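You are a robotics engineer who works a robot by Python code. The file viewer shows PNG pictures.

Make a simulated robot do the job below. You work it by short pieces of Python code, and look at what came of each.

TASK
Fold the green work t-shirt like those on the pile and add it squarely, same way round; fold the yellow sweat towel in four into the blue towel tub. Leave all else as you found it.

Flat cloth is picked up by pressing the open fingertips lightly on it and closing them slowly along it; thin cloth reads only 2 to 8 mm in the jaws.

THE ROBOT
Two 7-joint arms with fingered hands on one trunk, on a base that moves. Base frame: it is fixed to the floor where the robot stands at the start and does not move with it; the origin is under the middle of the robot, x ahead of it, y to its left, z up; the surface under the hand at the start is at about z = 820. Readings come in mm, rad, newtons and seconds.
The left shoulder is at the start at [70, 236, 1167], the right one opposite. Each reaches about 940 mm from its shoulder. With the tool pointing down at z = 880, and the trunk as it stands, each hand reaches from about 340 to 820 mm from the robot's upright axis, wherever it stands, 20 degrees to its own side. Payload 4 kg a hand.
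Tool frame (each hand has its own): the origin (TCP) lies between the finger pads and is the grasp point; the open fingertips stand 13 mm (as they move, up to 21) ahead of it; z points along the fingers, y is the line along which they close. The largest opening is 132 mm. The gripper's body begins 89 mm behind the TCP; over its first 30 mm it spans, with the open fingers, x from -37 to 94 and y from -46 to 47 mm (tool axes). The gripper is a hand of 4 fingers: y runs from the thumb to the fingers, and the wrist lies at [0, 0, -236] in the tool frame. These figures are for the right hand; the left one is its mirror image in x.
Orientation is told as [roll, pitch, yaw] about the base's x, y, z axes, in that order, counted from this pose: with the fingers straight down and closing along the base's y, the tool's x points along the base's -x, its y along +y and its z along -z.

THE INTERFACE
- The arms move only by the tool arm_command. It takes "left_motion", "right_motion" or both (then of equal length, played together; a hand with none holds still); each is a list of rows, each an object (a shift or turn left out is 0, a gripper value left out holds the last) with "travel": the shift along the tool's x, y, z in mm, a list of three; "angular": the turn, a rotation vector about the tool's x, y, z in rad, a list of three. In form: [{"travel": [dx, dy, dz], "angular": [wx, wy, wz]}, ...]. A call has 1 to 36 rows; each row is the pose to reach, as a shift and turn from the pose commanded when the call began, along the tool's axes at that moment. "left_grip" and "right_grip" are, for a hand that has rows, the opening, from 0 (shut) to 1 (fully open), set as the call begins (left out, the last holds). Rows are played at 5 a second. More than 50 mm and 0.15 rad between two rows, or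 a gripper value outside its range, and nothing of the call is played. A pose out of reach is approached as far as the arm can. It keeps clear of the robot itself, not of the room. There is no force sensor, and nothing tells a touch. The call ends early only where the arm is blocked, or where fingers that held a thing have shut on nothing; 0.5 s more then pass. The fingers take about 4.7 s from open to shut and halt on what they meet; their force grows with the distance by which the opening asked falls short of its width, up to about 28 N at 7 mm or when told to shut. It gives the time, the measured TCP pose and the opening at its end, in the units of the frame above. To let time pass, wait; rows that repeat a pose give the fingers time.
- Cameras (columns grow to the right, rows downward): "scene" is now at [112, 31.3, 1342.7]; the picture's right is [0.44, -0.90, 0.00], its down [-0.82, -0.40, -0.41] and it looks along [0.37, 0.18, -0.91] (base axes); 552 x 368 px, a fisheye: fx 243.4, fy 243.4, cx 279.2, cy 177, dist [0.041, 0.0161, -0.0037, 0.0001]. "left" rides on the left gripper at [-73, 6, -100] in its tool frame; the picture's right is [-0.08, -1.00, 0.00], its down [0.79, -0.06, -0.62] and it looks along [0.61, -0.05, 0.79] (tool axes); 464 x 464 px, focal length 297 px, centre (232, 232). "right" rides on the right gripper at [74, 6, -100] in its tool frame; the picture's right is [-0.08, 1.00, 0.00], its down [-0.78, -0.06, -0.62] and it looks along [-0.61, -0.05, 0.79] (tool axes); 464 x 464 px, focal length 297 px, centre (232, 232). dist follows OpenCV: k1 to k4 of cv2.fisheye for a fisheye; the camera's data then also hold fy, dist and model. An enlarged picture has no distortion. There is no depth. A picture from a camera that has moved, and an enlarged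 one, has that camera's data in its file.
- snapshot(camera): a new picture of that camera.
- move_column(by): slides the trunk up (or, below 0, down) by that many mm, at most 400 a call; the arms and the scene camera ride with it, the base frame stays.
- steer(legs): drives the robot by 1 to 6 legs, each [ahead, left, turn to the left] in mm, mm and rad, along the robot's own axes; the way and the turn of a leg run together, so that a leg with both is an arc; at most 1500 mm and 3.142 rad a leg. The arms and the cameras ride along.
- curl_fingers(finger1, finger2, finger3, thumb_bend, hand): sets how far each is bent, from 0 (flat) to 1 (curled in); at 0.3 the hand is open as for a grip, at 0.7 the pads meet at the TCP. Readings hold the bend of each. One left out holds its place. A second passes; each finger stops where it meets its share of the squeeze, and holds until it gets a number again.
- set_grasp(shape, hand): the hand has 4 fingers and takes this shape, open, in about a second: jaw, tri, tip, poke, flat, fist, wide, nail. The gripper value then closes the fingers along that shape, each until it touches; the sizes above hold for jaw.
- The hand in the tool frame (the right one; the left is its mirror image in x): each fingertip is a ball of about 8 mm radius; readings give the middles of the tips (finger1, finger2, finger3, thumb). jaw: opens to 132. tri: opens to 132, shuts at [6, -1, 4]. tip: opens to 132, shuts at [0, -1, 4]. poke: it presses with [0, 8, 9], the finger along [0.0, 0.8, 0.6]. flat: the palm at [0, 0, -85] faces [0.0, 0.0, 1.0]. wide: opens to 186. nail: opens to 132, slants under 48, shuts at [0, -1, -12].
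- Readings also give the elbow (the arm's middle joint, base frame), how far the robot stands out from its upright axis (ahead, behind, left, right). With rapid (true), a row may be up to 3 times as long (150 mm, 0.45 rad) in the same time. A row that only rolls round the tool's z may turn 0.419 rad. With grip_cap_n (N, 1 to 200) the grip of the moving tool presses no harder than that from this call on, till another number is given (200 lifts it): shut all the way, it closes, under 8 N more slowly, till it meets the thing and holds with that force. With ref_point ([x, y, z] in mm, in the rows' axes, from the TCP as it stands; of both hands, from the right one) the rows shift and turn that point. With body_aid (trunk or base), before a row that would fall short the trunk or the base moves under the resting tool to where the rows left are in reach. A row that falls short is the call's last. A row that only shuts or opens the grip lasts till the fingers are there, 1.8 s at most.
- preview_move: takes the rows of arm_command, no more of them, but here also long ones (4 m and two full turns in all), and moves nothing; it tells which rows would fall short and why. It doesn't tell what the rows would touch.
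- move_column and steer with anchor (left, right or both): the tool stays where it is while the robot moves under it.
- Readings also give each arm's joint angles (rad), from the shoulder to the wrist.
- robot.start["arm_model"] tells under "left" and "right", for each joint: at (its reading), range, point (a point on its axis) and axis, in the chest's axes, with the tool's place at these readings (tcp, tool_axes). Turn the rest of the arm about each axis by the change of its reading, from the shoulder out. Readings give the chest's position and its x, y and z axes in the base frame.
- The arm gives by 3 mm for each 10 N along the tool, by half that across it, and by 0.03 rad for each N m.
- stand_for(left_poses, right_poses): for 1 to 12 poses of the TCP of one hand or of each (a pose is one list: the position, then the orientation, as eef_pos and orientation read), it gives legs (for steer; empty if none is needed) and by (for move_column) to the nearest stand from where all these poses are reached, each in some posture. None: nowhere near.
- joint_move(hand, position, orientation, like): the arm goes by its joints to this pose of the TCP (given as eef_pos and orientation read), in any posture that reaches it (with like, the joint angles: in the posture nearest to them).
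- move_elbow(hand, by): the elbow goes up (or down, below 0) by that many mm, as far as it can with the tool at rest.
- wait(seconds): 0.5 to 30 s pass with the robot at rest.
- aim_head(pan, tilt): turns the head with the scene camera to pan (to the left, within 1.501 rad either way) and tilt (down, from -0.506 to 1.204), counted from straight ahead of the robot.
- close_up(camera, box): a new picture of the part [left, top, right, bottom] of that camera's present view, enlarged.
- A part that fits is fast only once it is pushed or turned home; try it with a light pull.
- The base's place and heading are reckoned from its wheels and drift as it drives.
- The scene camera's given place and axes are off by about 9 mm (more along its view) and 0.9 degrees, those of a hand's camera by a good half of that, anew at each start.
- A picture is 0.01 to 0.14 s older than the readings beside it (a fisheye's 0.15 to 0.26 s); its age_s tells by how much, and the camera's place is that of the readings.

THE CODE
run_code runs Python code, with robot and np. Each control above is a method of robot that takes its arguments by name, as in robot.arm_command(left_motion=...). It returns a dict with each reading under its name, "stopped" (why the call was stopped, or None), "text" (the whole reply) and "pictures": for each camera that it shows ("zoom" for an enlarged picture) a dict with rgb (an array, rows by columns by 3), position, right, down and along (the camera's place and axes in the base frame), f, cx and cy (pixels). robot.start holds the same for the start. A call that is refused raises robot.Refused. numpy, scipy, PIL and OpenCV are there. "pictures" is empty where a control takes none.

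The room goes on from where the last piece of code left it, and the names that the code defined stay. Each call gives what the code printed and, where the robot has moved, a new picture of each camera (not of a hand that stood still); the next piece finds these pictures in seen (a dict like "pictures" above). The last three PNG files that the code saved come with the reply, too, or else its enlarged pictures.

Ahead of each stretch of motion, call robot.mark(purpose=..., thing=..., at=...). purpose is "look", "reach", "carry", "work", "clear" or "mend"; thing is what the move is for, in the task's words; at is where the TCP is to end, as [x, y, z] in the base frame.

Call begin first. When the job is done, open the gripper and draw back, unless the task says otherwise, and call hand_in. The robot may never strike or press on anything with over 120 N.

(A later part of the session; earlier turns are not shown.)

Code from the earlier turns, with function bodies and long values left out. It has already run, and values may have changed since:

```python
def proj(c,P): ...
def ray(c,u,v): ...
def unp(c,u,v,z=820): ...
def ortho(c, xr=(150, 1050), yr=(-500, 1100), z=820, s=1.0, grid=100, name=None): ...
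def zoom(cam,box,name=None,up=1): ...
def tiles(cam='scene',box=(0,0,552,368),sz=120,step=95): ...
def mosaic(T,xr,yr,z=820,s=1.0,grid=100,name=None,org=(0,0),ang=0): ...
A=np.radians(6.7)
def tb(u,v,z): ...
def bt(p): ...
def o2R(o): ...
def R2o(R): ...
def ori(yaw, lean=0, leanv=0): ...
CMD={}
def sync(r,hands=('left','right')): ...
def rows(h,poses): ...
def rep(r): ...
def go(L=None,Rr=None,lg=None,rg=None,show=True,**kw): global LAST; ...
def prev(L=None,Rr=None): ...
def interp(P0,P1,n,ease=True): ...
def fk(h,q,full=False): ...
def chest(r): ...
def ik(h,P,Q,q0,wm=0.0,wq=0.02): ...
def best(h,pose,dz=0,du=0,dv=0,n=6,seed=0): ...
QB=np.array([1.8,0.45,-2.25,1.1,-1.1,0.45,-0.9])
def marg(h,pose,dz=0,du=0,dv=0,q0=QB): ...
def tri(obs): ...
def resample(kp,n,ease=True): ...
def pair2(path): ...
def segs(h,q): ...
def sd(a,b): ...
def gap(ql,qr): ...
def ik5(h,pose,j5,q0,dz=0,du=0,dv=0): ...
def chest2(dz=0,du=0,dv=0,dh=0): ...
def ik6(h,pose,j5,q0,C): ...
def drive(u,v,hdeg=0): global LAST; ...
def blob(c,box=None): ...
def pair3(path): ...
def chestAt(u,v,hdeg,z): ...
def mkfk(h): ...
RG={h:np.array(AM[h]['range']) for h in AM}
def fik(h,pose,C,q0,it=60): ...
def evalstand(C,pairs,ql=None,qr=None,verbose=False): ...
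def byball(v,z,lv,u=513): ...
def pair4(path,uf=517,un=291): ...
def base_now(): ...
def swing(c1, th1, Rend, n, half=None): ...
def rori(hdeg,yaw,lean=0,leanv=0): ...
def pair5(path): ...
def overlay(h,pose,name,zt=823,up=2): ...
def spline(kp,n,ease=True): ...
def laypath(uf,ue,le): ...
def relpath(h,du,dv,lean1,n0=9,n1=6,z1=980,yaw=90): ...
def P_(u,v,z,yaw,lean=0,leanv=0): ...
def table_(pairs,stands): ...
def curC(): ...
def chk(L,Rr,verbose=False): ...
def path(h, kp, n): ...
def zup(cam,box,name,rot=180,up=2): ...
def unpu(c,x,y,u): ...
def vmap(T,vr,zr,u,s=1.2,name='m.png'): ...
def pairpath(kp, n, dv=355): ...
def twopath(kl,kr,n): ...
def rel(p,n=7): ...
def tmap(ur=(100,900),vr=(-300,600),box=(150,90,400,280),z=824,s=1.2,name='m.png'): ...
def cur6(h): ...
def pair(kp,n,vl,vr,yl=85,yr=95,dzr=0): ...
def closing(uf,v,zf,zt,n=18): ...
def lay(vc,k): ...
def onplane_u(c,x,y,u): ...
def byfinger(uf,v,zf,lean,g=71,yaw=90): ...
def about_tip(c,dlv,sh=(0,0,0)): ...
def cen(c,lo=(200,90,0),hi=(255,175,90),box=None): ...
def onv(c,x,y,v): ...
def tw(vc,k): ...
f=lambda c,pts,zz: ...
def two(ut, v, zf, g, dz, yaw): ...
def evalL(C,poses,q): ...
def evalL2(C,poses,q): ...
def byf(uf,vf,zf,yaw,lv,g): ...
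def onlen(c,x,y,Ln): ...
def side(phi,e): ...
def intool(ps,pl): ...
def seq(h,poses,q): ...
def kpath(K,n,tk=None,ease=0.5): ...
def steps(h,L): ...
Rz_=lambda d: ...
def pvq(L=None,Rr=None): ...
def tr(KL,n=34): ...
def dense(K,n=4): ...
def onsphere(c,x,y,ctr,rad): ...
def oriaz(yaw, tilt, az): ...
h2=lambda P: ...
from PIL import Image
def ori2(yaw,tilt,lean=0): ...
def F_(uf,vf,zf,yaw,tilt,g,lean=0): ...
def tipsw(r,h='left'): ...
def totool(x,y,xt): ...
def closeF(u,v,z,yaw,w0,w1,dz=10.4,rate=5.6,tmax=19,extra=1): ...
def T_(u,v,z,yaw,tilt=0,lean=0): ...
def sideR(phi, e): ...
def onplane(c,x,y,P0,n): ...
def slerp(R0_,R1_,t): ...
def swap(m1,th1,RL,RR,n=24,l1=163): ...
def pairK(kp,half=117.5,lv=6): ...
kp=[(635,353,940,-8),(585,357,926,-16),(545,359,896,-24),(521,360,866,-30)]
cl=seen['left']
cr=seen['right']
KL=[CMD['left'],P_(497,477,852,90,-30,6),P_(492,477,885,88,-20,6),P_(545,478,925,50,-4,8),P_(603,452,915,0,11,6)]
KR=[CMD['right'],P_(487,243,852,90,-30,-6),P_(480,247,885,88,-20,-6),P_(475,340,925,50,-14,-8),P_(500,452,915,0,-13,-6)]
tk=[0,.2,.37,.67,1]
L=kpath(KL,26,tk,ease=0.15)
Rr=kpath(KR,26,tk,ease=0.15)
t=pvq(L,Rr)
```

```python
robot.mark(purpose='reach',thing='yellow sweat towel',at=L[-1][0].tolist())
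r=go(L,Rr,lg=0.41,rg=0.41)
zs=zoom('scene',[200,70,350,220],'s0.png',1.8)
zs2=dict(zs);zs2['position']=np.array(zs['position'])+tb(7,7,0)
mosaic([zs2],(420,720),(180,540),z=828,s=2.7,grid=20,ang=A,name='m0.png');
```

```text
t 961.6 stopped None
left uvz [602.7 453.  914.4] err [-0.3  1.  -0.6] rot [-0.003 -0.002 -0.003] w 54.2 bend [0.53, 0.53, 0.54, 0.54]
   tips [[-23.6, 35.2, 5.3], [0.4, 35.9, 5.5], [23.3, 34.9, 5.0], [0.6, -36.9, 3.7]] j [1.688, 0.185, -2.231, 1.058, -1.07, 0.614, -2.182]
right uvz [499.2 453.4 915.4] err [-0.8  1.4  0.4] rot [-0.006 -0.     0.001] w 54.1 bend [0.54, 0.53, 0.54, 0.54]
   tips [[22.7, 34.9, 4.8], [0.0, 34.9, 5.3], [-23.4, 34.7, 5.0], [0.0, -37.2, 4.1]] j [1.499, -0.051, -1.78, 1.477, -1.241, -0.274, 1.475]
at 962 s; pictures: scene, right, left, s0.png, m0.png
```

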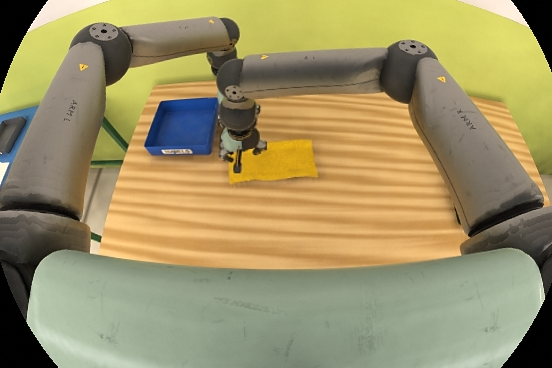

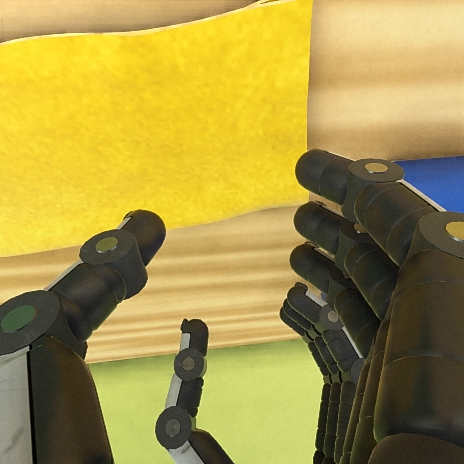

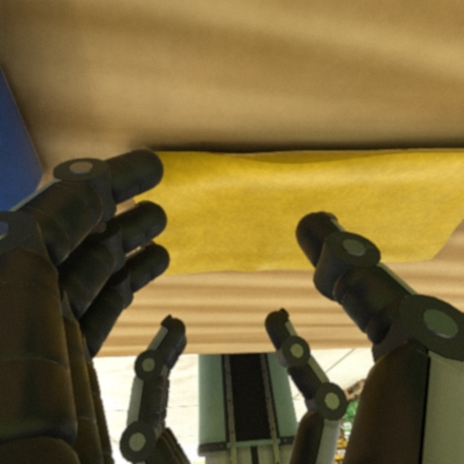

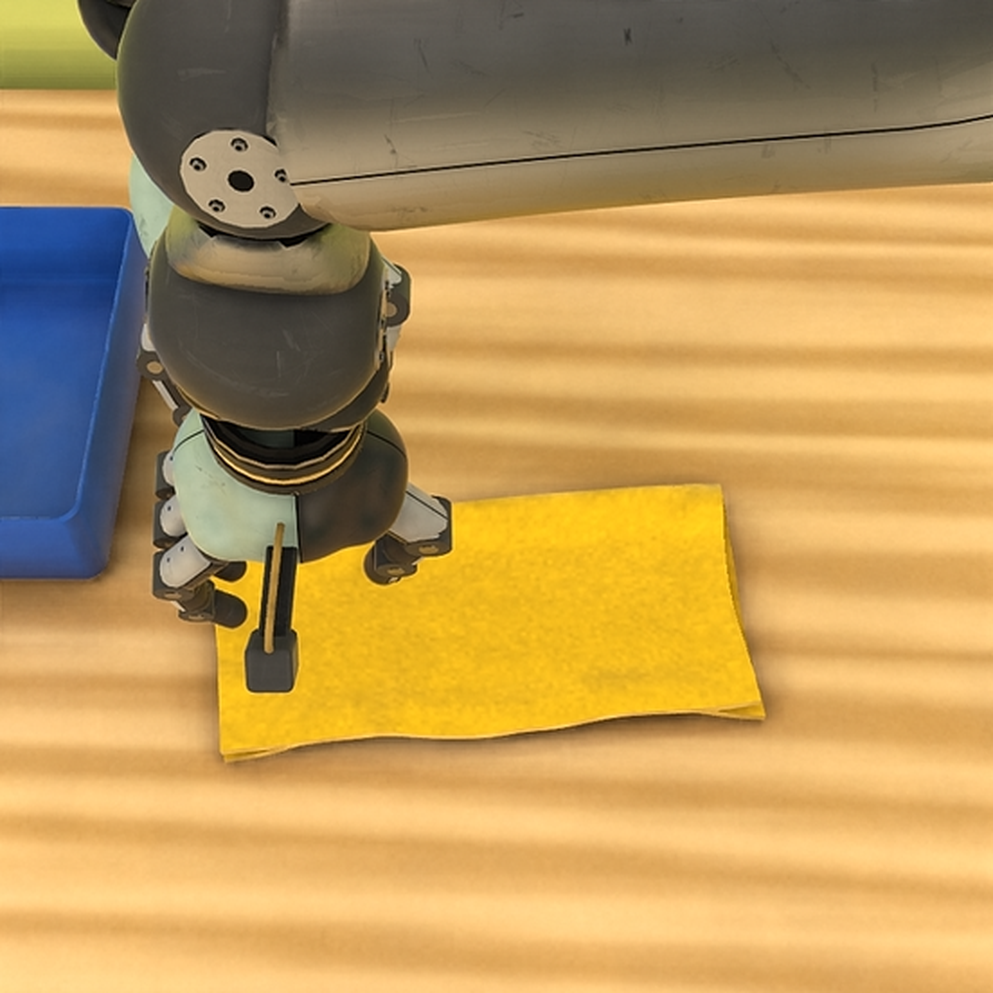

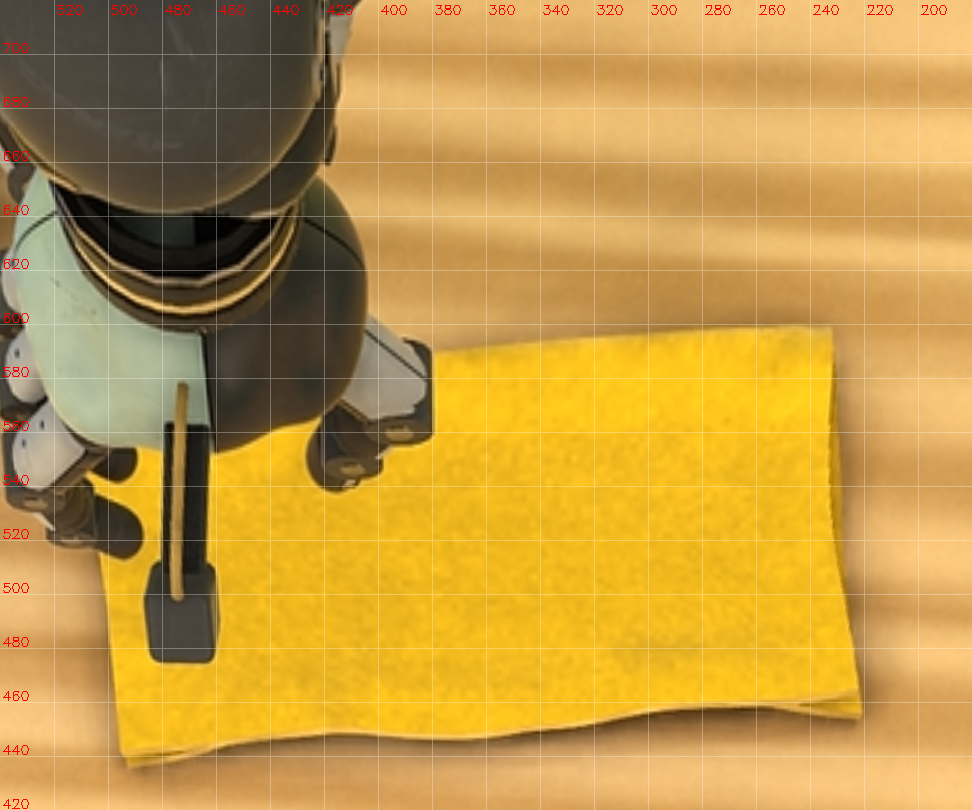

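```python
cl=seen['left'];cr=seen['right']
a=mosaic([cr],(400,640),(340,560),z=828,s=2.2,grid=20,ang=A)
b=mosaic([cl],(400,640),(340,560),z=828,s=2.2,grid=20,ang=A)
Image.fromarray(np.hstack([a,b])).save('m0.png')
print('right cam',f(cr,[(313,2),(308,150),(305,205),(200,226),(0,257),(200,22),(100,33)],828))
print('left cam',f(cl,[(160,150),(300,150),(450,149),(170,274),(310,268)],828))
```

```text
right cam [[448.0, 505.0], [532.0, 515.0], [588.0, 521.0], [599.0, 431.0], [608.0, 255.0], [451.0, 451.0], [452.0, 403.0]]
left cam [[579.0, 490.0], [582.0, 396.0], [587.0, 285.0], [432.0, 492.0], [437.0, 345.0]]
at 962 s; pictures: m0.png
```

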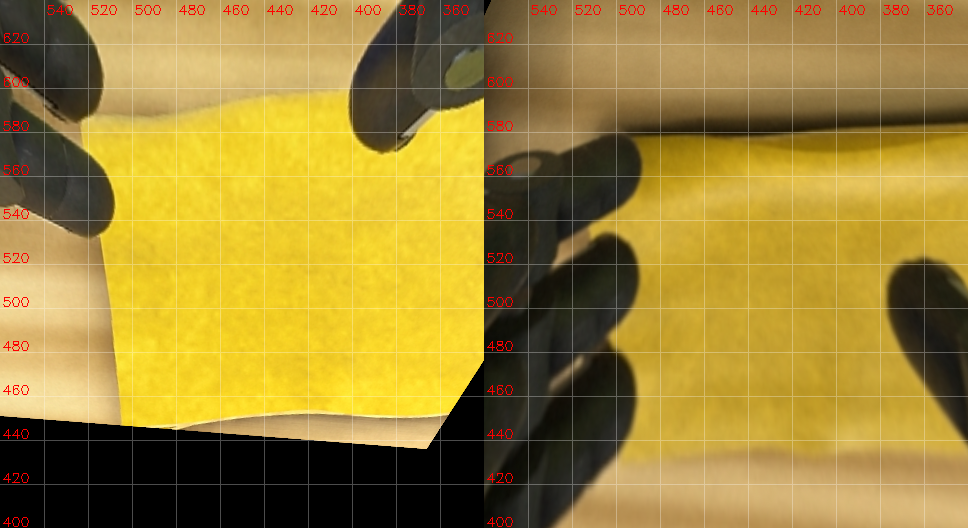

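```python
PL=lambda z:T_(561,468,z,5,-1,11);PR=lambda z:T_(469,461,z,5,-1,-13)
L=kpath([CMD['left'],PL(862),PL(838.5)],10,[0,.6,1]);Rr=kpath([CMD['right'],PR(862),PR(838.5)],10,[0,.6,1])
t=pvq(L,Rr);print(steps('left',L),steps('right',Rr),t,chk(L,Rr))
if 'every row' in t:
    robot.mark(purpose='reach',thing='yellow sweat towel',at=L[-1][0].tolist())
    r=go(L,Rr);print(tipsw(r),tipsw(r,'right'))
    zs=zoom('scene',[200,110,290,200],'s0.png',1.6)
```

```text
(np.float64(14.5), 0.03) (np.float64(12.5), 0.024) every row is in reach (np.float64(5.522866077618797e-13), np.float64(0.21793142660640208), 117)
t 963.9 stopped None
left uvz [560.9 468.9 839.9] err [-0.1  0.9  1.4] rot [0.003 0.    0.003] w 54.2 bend [0.53, 0.53, 0.54, 0.54]
   tips [[-23.6, 35.2, 5.3], [0.4, 35.9, 5.5], [23.3, 34.9, 5.0], [0.6, -36.9, 3.7]] j [1.553, 0.199, -2.189, 1.115, -1.103, 0.4, -2.072]
right uvz [468.6 462.4 840.7] err [-0.4  1.4  2.2] rot [-0.001  0.002  0.003] w 54.1 bend [0.54, 0.54, 0.54, 0.54]
   tips [[22.7, 34.9, 4.8], [0.0, 34.9, 5.3], [-23.4, 34.7, 5.0], [0.0, -37.2, 4.1]] j [1.384, -0.157, -1.894, 1.368, -1.194, -0.347, 1.408]
[[579.9, 506.0, 830.9], [556.4, 504.6, 835.3], [534.2, 501.6, 840.2], [562.8, 432.1, 835.6]] [[444.4, 495.3, 831.5], [466.5, 497.3, 836.1], [489.2, 499.2, 841.6], [473.0, 425.5, 836.1]]
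at 964 s; pictures: scene, right, left, s0.png
```

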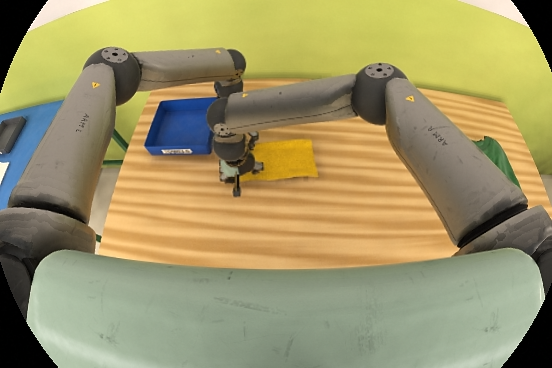

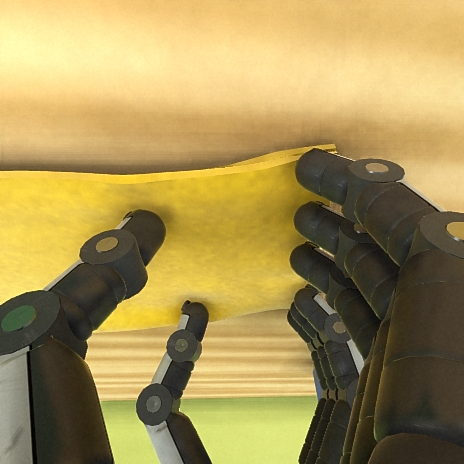

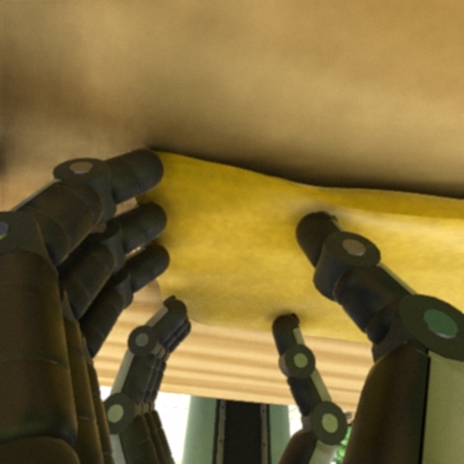

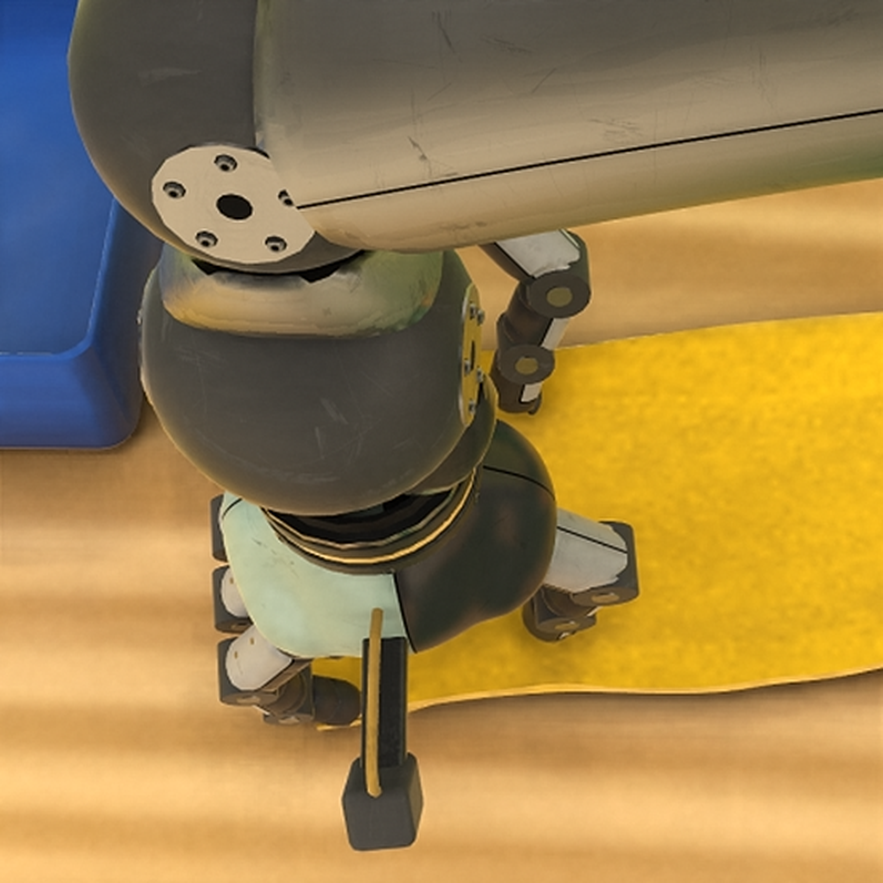

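```python
a=T_(561,468,837.8,5,-1.6,11);b=T_(469,461,837.8,5,-1.6,-13)
robot.mark(purpose='reach',thing='yellow sweat towel',at=a[0].tolist())
r=go([a]*6,[b]*6,lg=0.1,rg=0.1)
zr=zoom('right',[100,100,364,364],'r0.png',1.6);zl=zoom('left',[100,100,364,364],'l0.png',1.6)
zs=zoom('scene',[210,110,330,200],'s0.png',1.6)
```

```text
t 965.5 stopped None
left uvz [560.2 468.5 838.5] err [-0.8  0.5  0.7] rot [-0.007  0.001  0.003] w 14.3 bend [0.7, 0.66, 0.7, 0.67]
   tips [[-23.3, 10.0, 3.1], [0.3, 15.0, 4.0], [23.1, 9.3, 2.8], [-0.3, -8.5, 0.4]] j [1.55, 0.197, -2.189, 1.114, -1.103, 0.4, -2.072]
right uvz [469.5 462.6 839. ] err [0.5 1.6 1.2] rot [0.002 0.    0.   ] w 14.3 bend [0.7, 0.67, 0.7, 0.67]
   tips [[22.6, 10.6, 2.0], [0.3, 13.8, 3.6], [-23.2, 10.1, 1.8], [-0.2, -9.8, 1.1]] j [1.381, -0.148, -1.894, 1.374, -1.178, -0.351, 1.401]
at 965 s; pictures: scene, right, left, r0.png, l0.png, s0.png
```

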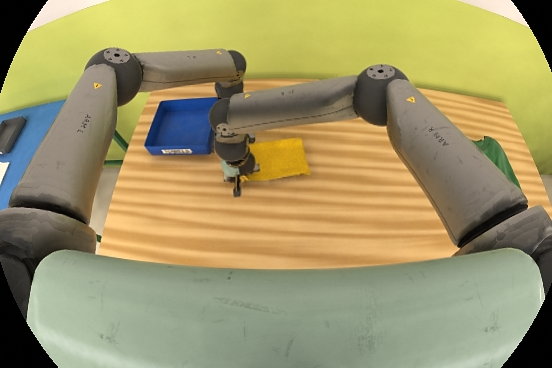

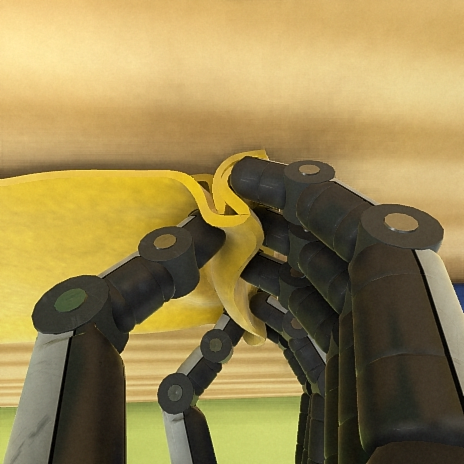

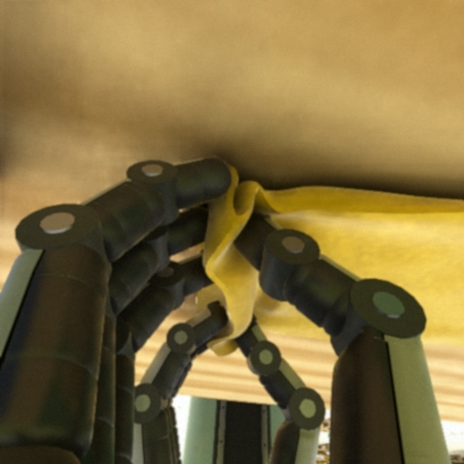

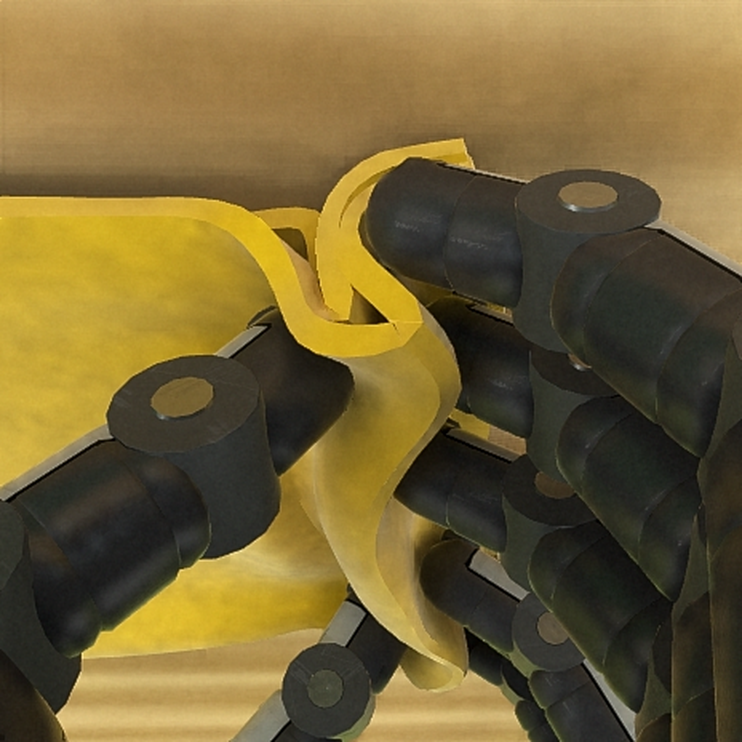

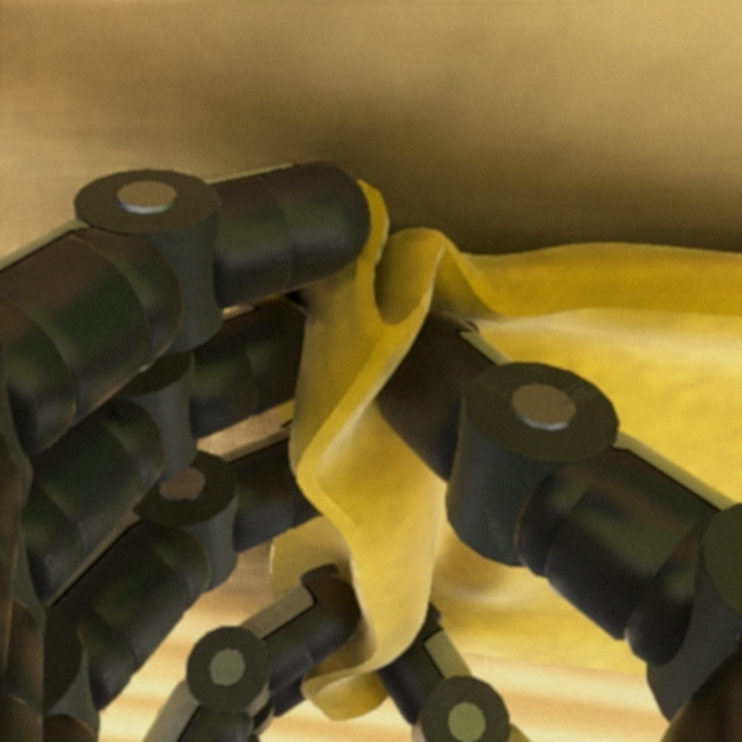

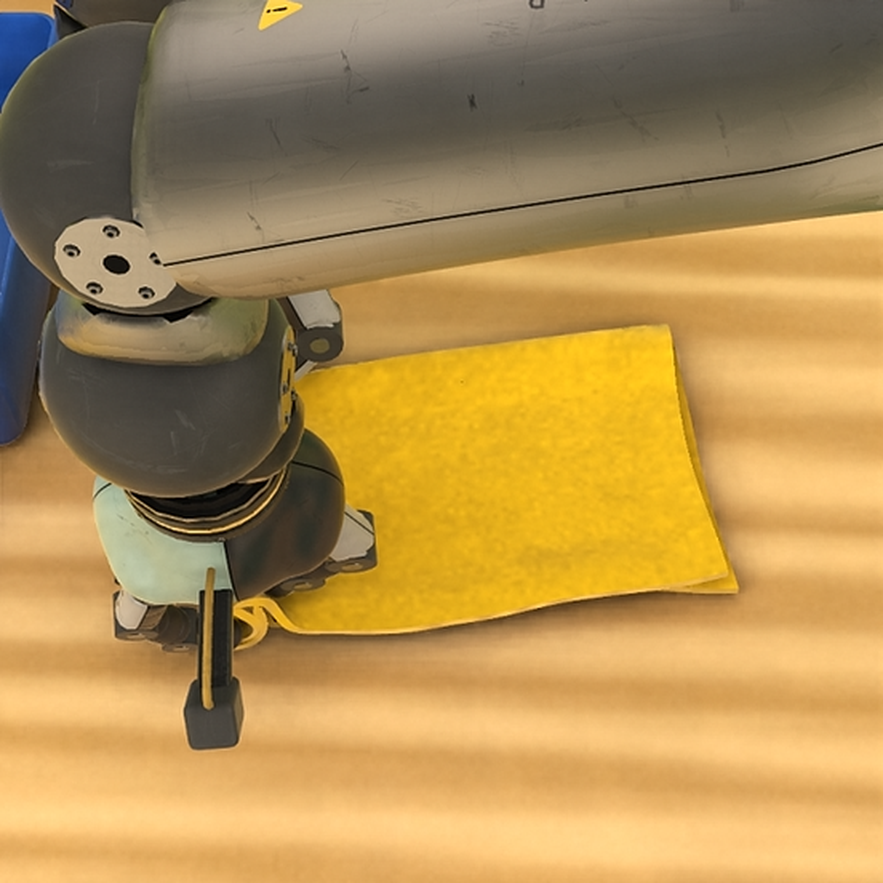

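```python
robot.mark(purpose='reach',thing='yellow sweat towel',at=CMD['right'][0].tolist())
r=robot.curl_fingers(thumb_bend=0.75,finger2=0.75,finger1=0.665,finger3=0.665,hand='right')
r=robot.curl_fingers(thumb_bend=0.75,finger2=0.75,finger1=0.665,finger3=0.665,hand='left');LAST=r;rep(r)
zr=zoom('right',[130,120,330,320],'r0.png',1.6);zl=zoom('left',[130,120,330,320],'l0.png',1.6)
```

```text
t 967.4 stopped None
left uvz [560.4 468.  839.4] err [-0.6  0.   1.6] rot [-0.009 -0.001  0.003] w 17.5 bend [0.67, 0.66, 0.66, 0.69]
   tips [[-22.3, 13.1, 5.0], [-0.1, 13.9, 5.6], [23.4, 14.5, 4.9], [0.4, -8.9, 3.2]] j [1.552, 0.197, -2.189, 1.114, -1.103, 0.4, -2.073]
right uvz [469.1 462.4 840.2] err [0.1 1.4 2.4] rot [ 0.    -0.     0.002] w 17.2 bend [0.68, 0.67, 0.66, 0.68]
   tips [[23.1, 12.5, 3.8], [-0.4, 13.2, 5.6], [-23.3, 14.6, 4.4], [-0.4, -9.7, 2.9]] j [1.382, -0.148, -1.894, 1.374, -1.182, -0.349, 1.403]
at 967 s; pictures: scene, left, r0.png, l0.png
```

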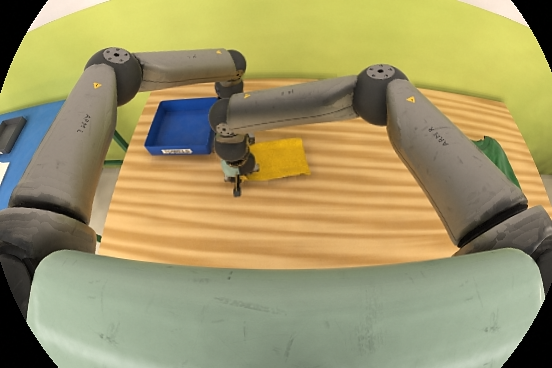

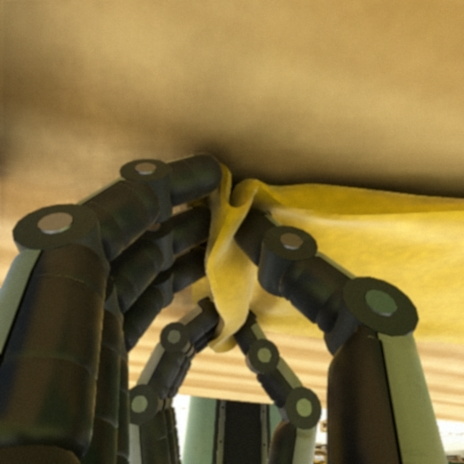

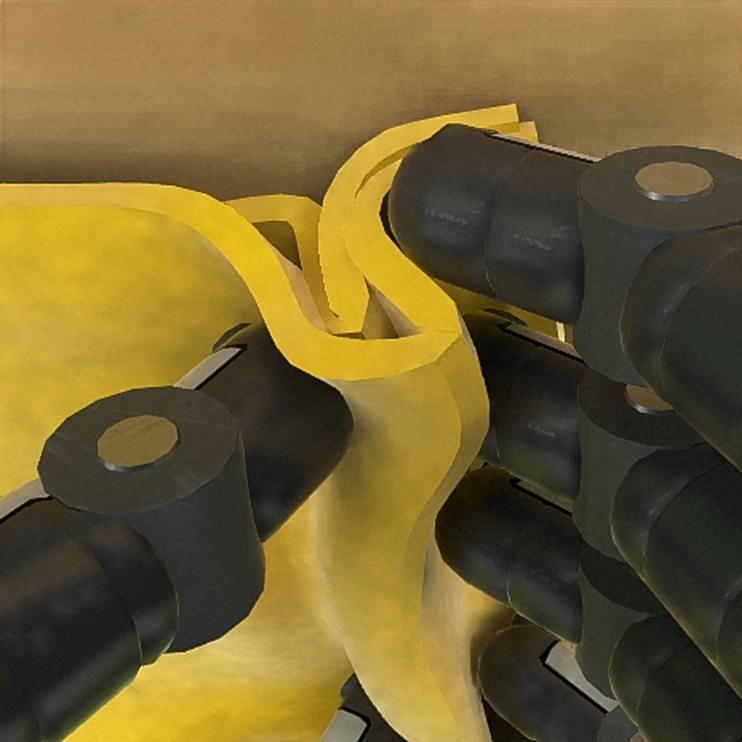

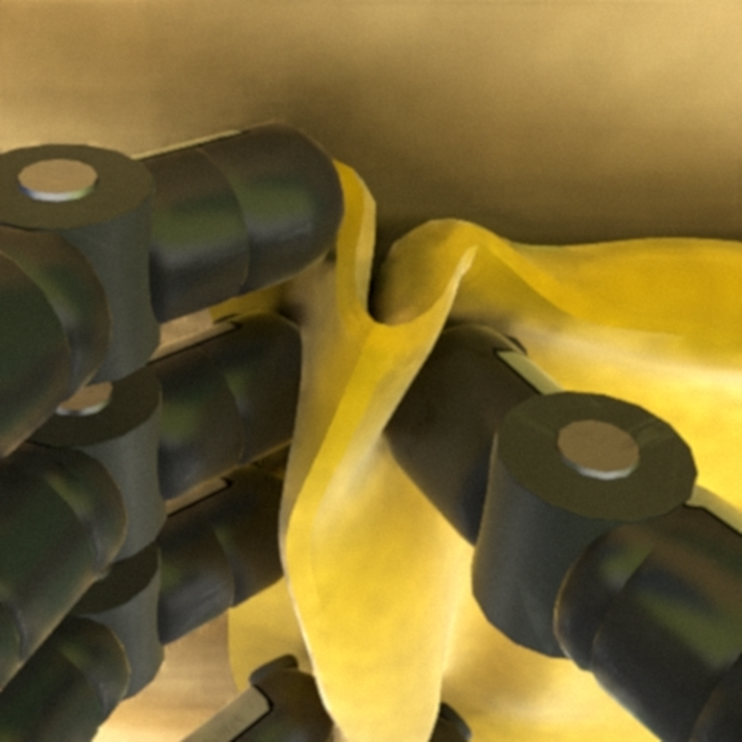

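```python
sc=robot.snapshot(camera='scene')['pictures']['scene']
zs=zoom('scene',[0,70,170,260],'s0.png',1.6)
for z in (700,800,820): print(z,f(sc,[(98,95),(40,232),(150,84),(100,255)],z))
print('floor',f(sc,[(103,240),(77,233),(128,150),(122,163)],0))
print(LAST['stands out'],bt(np.r_[LAST['robot x, y, heading'][:2],0]),LAST['chest position'])
ql=np.array(LAST['left_joint angles']);qr=np.array(LAST['right_joint angles'])
def Y_(u,v,z,le,half=46.5,lv=13): return P_(u,v+half,z,90,le,lv),P_(u,v-half,z,90,le,-lv)
for bv in (480,540,600,680):
    C=chestAt(-9,bv,0,1315)
    prs=[Y_(440,680,1055,-5),Y_(520,680,1040,-5),Y_(600,680,1010,-8),Y_(680,680,975,-10),Y_(745,680,945,-12),Y_(720,680,905,-8),Y_(680,680,885,-8),Y_(650,680,850,-5),Y_(630,680,845,0)]
    print(bv,np.round(evalstand(C,prs,QB,QB),2))
```

```text
700 [[1066.0, 1366.0], [262.0, 1409.0], [1089.0, 1015.0], [201.0, 1013.0]]
800 [[946.0, 1237.0], [243.0, 1275.0], [966.0, 930.0], [190.0, 929.0]]
820 [[922.0, 1211.0], [240.0, 1248.0], [942.0, 913.0], [188.0, 912.0]]
floor [[390.0, 1600.0], [423.0, 1881.0], [1148.0, 1577.0], [1024.0, 1598.0]]
[690.0, 290.0, 370.0, 300.0] [ -9.30124288 344.23609178   0.        ] [-47.0, 342.0, 1315.3]
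480 [ 16.34   0.   120.  ]
540 [139.56   0.    69.  ]
600 [  0.     0.14 120.  ]
680 [  0.     0.37 120.  ]
at 967 s; pictures: s0.png
```

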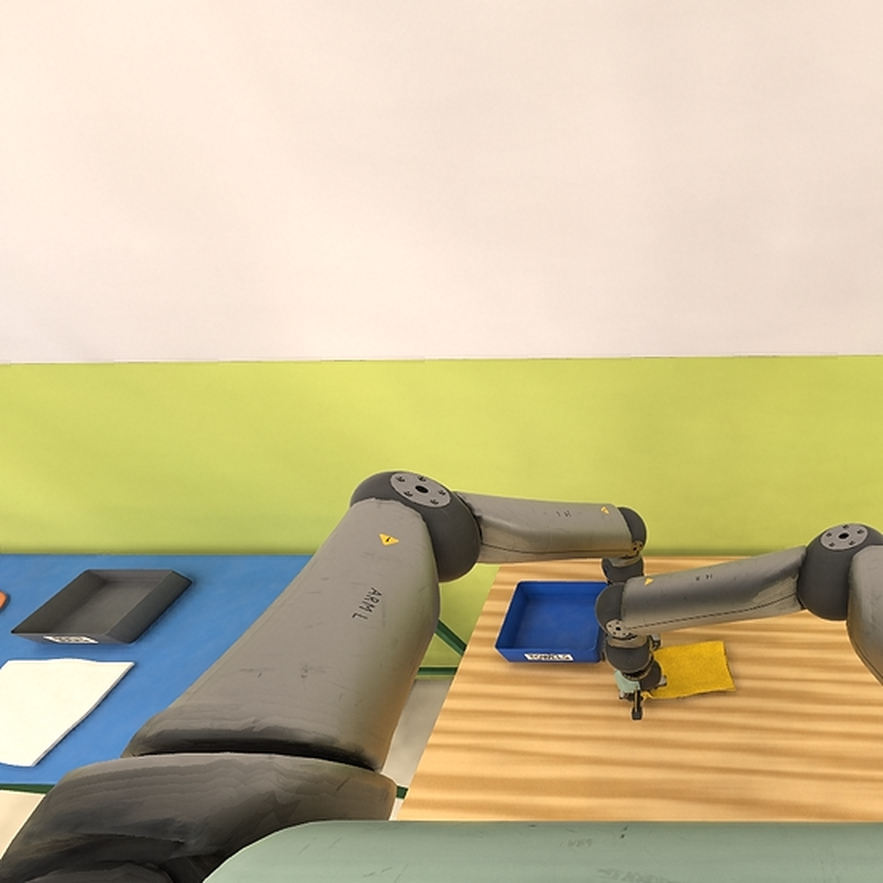

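```python
def Y_(u,v,z,le,half=46.5,lvl=10,lvr=-16): return P_(u,v+half,z,90,le,lvl),P_(u,v-half,z,90,le,lvr)
def pk(K,n,tk=None,ease=0.5): return kpath([k[0] for k in K],n,tk,ease),kpath([k[1] for k in K],n,tk,ease)
for bv in (430,460,490):
  for zc in (1315,1265):
    C=chestAt(-9,bv,0,zc)
    K=[Y_(440,bv,1060,-5),Y_(440,680,1055,-8),Y_(520,680,1040,-12),Y_(600,680,1010,-18),Y_(680,680,975,-25),Y_(740,680,945,-28),Y_(720,680,905,-25),Y_(680,680,885,-20),Y_(650,680,850,-12),Y_(630,680,845,-8)]
    L,Rr=pk(K,30)
    print(bv,zc,np.round(evalstand(C,list(zip(L,Rr)),np.array([2.119,0.665,-1.859,2.222,-1.244,0.264,0.014]),np.array([2.194,0.6,-1.953,2.194,-1.154,0.293,-0.005])),2))
print(RG['right'])
```

```text
430 1315 [ 42.81   0.   120.  ]
430 1265 [ 88.14   0.   120.  ]
460 1315 [0.0e+00 4.0e-02 1.2e+02]
460 1265 [0.0e+00 3.0e-02 1.2e+02]
490 1315 [  0.     0.14 120.  ]
490 1265 [  0.    0.2 120. ]
[[-1.15192  2.96706]
 [-0.40143  2.56563]
 [-2.56563  2.56563]
 [ 0.03491  2.51327]
 [-1.46608  1.46608]
 [-2.00713  2.00713]
 [-3.00197  3.00197]]
at 967 s; pictures: none, as the robot has not moved
```

```python
def G_(u,v,z,yaw,tilt=0,ll=11,lr=-13,half=46.2):
    d=half*np.array([np.cos(np.radians(yaw)),np.sin(np.radians(yaw))])
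    return T_(u+d[0],v+d[1],z,yaw,tilt,ll),T_(u-d[0],v-d[1],z,yaw,tilt,lr)
cur=lambda:(CMD['left'],CMD['right'])
K=[cur(),G_(517,450,900,5,0,11,-13),G_(515,415,990,8,0,10,-14),G_(500,400,1060,30,2,10,-14),G_(440,440,1066,90,6,11,-14)]
L,Rr=pk(K,28,[0,.17,.38,.6,1])
t=pvq(L,Rr);print(steps('left',L),steps('right',Rr),t,chk(L,Rr))
if 'every row' in t and max(steps('left',L)[1],steps('right',Rr)[1])<0.15:
    robot.mark(purpose='carry',thing='yellow sweat towel',at=L[-1][0].tolist())
    r=go(L,Rr)
    zs=zoom('scene',[180,100,300,220],'s0.png',1.6)
```

```text
(np.float64(20.2), 0.109) (np.float64(20.3), 0.105) every row is in reach (np.float64(5.744549108339551e-13), np.float64(0.22688837236884657), 105)
t 973.9 stopped None
left uvz [ 439.1  488.2 1066. ] err [-0.9  2.   0. ] rot [-0.005  0.004 -0.004] w 18.4 bend [0.66, 0.67, 0.66, 0.69]
   tips [[-23.6, 13.4, 5.4], [0.2, 13.7, 4.5], [23.4, 14.5, 4.9], [0.5, -9.8, 3.0]] j [1.915, 0.855, -1.784, 2.243, -1.257, 0.133, -0.133]
right uvz [ 439.7  394.9 1066.9] err [-0.3  1.1  0.9] rot [-0.002  0.004 -0.003] w 18.5 bend [0.66, 0.67, 0.66, 0.69]
   tips [[22.7, 14.1, 4.5], [-0.4, 13.2, 5.6], [-23.3, 14.6, 4.4], [-0.4, -9.7, 2.9]] j [2.011, 0.236, -1.885, 1.983, -0.983, 0.164, 0.213]
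at 974 s; pictures: scene, right, left, s0.png
```

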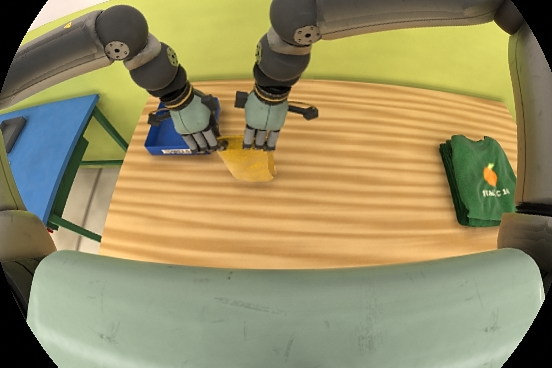

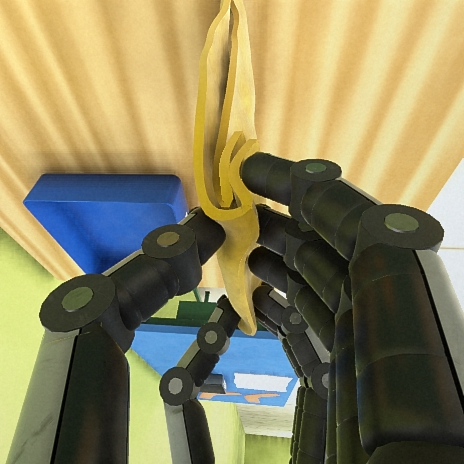

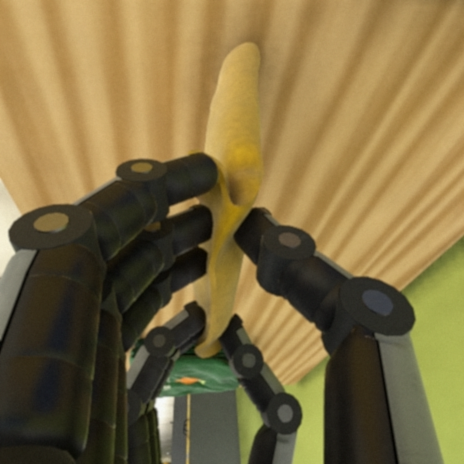

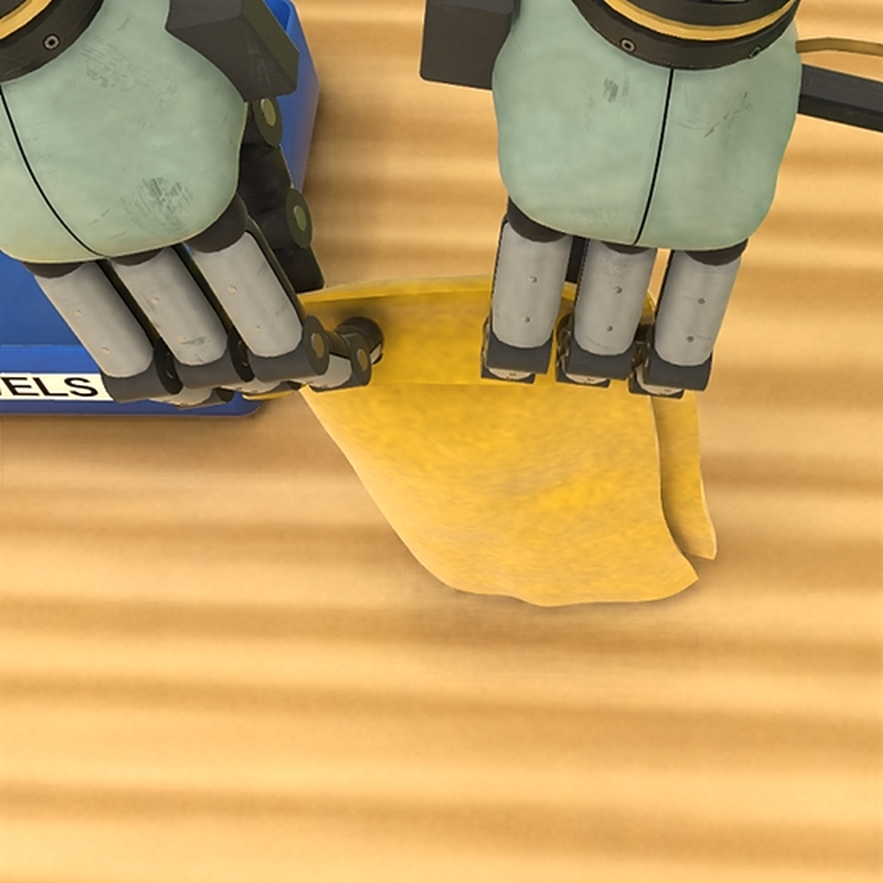

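```python
zs2=dict(zs);zs2['position']=np.array(zs['position'])+tb(7,7,0)
print(tri([(seen['left'],246,44),(zs2,447/1.6,583/1.6)]))
print(tri([(seen['right'],225,0),(zs2,715/1.6,555/1.6)]))
print(tri([(seen['right'],240,0),(zs2,697/1.6,578/1.6)]))
zr=zoom('right',[120,0,360,240],'r0.png',1.6)
```

```text
(array([474.1, 475.2, 797.1]), [[-3.4, -3.6], [3.5, -5.3]])
(array([452.3, 359.9, 866.8]), [[5.8, -15.4], [-12.2, -8.2]])
(array([443.4, 365.5, 858.3]), [[3.8, -10.6], [-8.7, -5.3]])
at 974 s; pictures: r0.png
```

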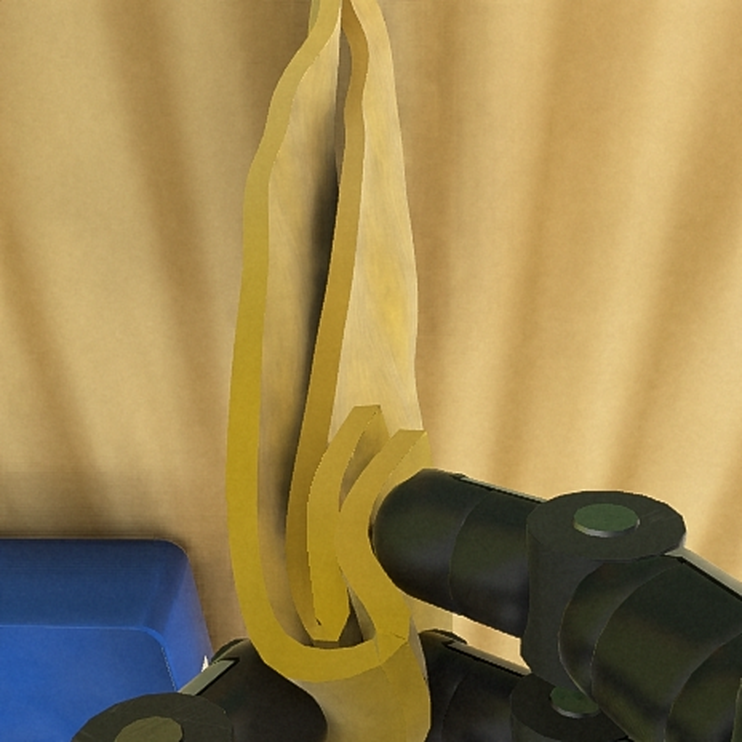

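```python
robot.mark(purpose='carry',thing='yellow sweat towel',at=(CMD['left'][0]+tb(0,148,0)).tolist())
r=drive(-9,492,0)
zs=zoom('scene',[170,70,310,210],'s0.png',1.8)
```

```text
base [ -7.4 493.3   0. ] -0.57 None
t 975.9 stopped None
left uvz [ 438.   644.4 1065.5] err [-3.1  6.4 -0.5] rot [-0.007  0.004  0.004] w 18.4 bend [0.66, 0.67, 0.66, 0.69]
   tips [[-23.6, 13.4, 5.4], [0.2, 13.7, 4.5], [23.4, 14.5, 4.9], [0.5, -9.8, 3.0]] j [1.915, 0.855, -1.784, 2.243, -1.257, 0.133, -0.133]
right uvz [ 439.6  550.9 1066.6] err [-2.   5.3  0.6] rot [-0.003  0.006  0.005] w 18.5 bend [0.66, 0.67, 0.66, 0.69]
   tips [[22.7, 14.1, 4.5], [-0.4, 13.2, 5.6], [-23.3, 14.6, 4.4], [-0.4, -9.7, 2.9]] j [2.011, 0.236, -1.887, 1.983, -0.983, 0.164, 0.213]
at 976 s; pictures: scene, right, left, s0.png
```

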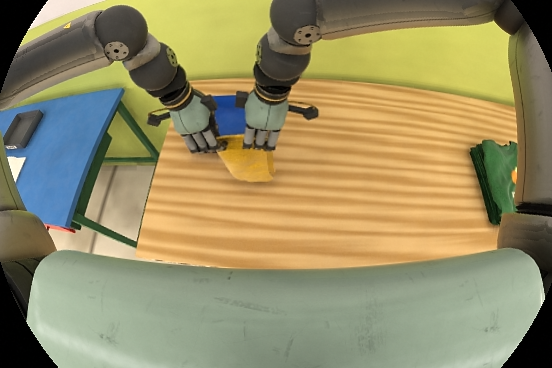

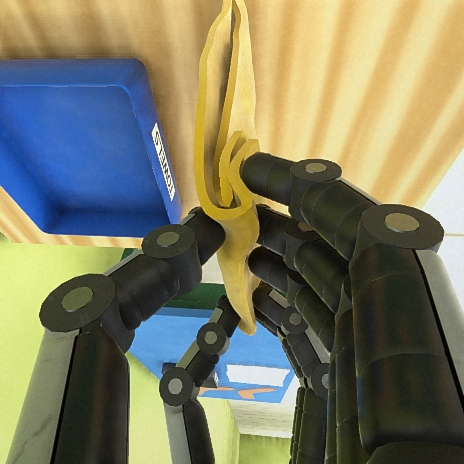

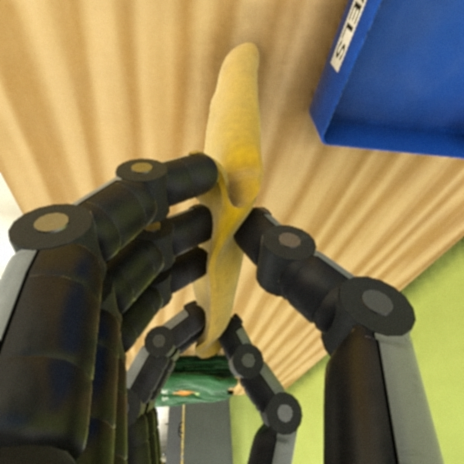

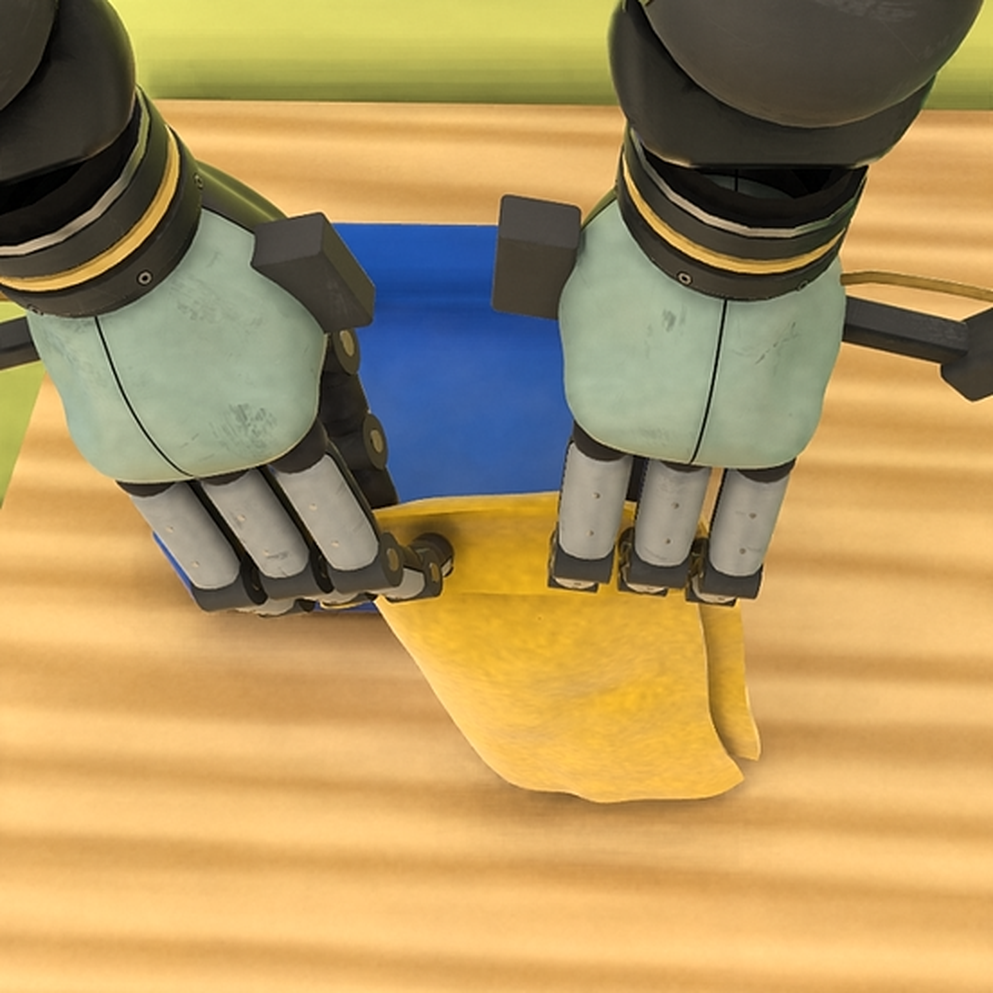

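```python
for h in('left','right'):
    R_=o2R(r[h+'_orientation']);CMD[h]=(np.array(r[h+'_eef_pos'],float)-tb(-0.6,1.5,0.3),R_)
cl=seen['left'];cr=seen['right']
print('right cam rim corners',f(cr,[(112,61),(166,234),(0,60),(50,234)],878),'floor outer',f(cr,[(140,62),(181,215)],822))
print('left cam rim',f(cl,[(325,143),(464,156),(381,0)],878),f(cl,[(311,112)],822))
a=mosaic([cr],(500,800),(520,840),z=878,s=1.5,grid=20,ang=A);b=mosaic([cl],(500,800),(520,840),z=878,s=1.5,grid=20,ang=A)
Image.fromarray(np.hstack([b,a])).save('m0.png')
```

```text
right cam rim corners [[560.0, 557.0], [579.0, 805.0], [663.0, 550.0], [774.0, 807.0]] floor outer [[558.0, 582.0], [571.0, 825.0]]
left cam rim [[563.0, 566.0], [738.0, 557.0], [563.0, 690.0]] [[560.0, 571.0]]
at 976 s; pictures: m0.png
```

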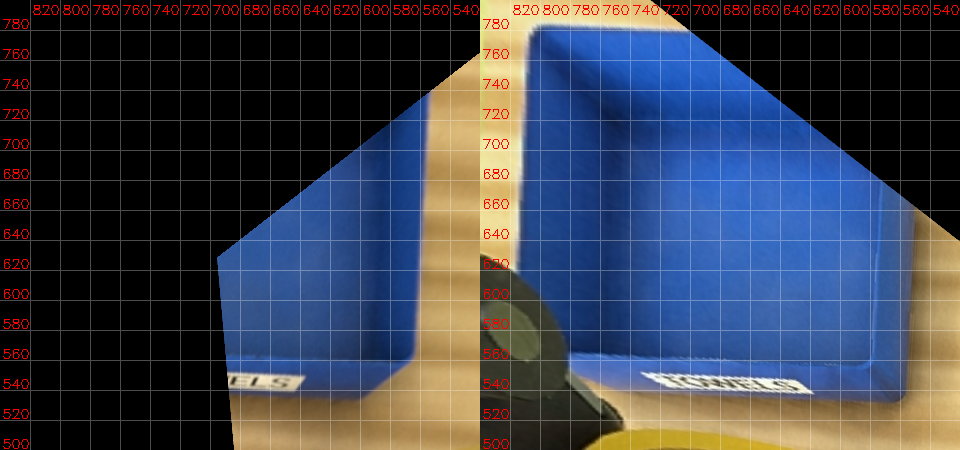

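```python
H=lambda u,v,z,tilt,yaw=90,ll=9,lr=-16:G_(u,v,z,yaw,tilt,ll,lr)
K=[cur(),H(462,665,1066,8),H(525,686,1064,12),H(605,686,1045,17),H(682,686,997,23),H(735,686,958,27),H(757,686,938,28)]
L,Rr=pk(K,30,[0,.16,.31,.5,.72,.9,1])
t=pvq(L,Rr);print(steps('left',L),steps('right',Rr),t,chk(L,Rr))
if 'every row' in t:
    robot.mark(purpose='carry',thing='yellow sweat towel',at=L[-1][0].tolist())
    r=go(L,Rr)
    zs=zoom('scene',[170,65,290,185],'s0.png',1.8)
```

```text
(np.float64(18.8), 0.02) (np.float64(18.9), 0.02) every row is in reach (np.float64(5.553465965890032e-13), np.float64(0.07804750379837505), 115)
t 983.9 stopped None
left uvz [757.  731.  938.7] err [-0.  -1.2  0.7] rot [ 0.002 -0.003 -0.004] w 19.0 bend [0.66, 0.68, 0.66, 0.69]
   tips [[-23.6, 13.4, 5.4], [0.3, 11.6, 4.2], [23.4, 14.5, 4.9], [0.0, -10.8, 3.9]] j [1.592, 0.595, -1.974, 1.206, -0.728, -0.042, -0.864]
right uvz [756.8 642.8 938.4] err [-0.2  3.   0.4] rot [ 0.003 -0.003  0.007] w 19.0 bend [0.66, 0.68, 0.66, 0.69]
   tips [[22.7, 14.1, 4.5], [-0.5, 11.4, 3.7], [-23.3, 14.6, 4.4], [0.5, -10.9, 2.8]] j [1.56, -0.4, -2.503, 0.531, -0.51, 0.337, -0.089]
at 984 s; pictures: scene, right, left, s0.png
```

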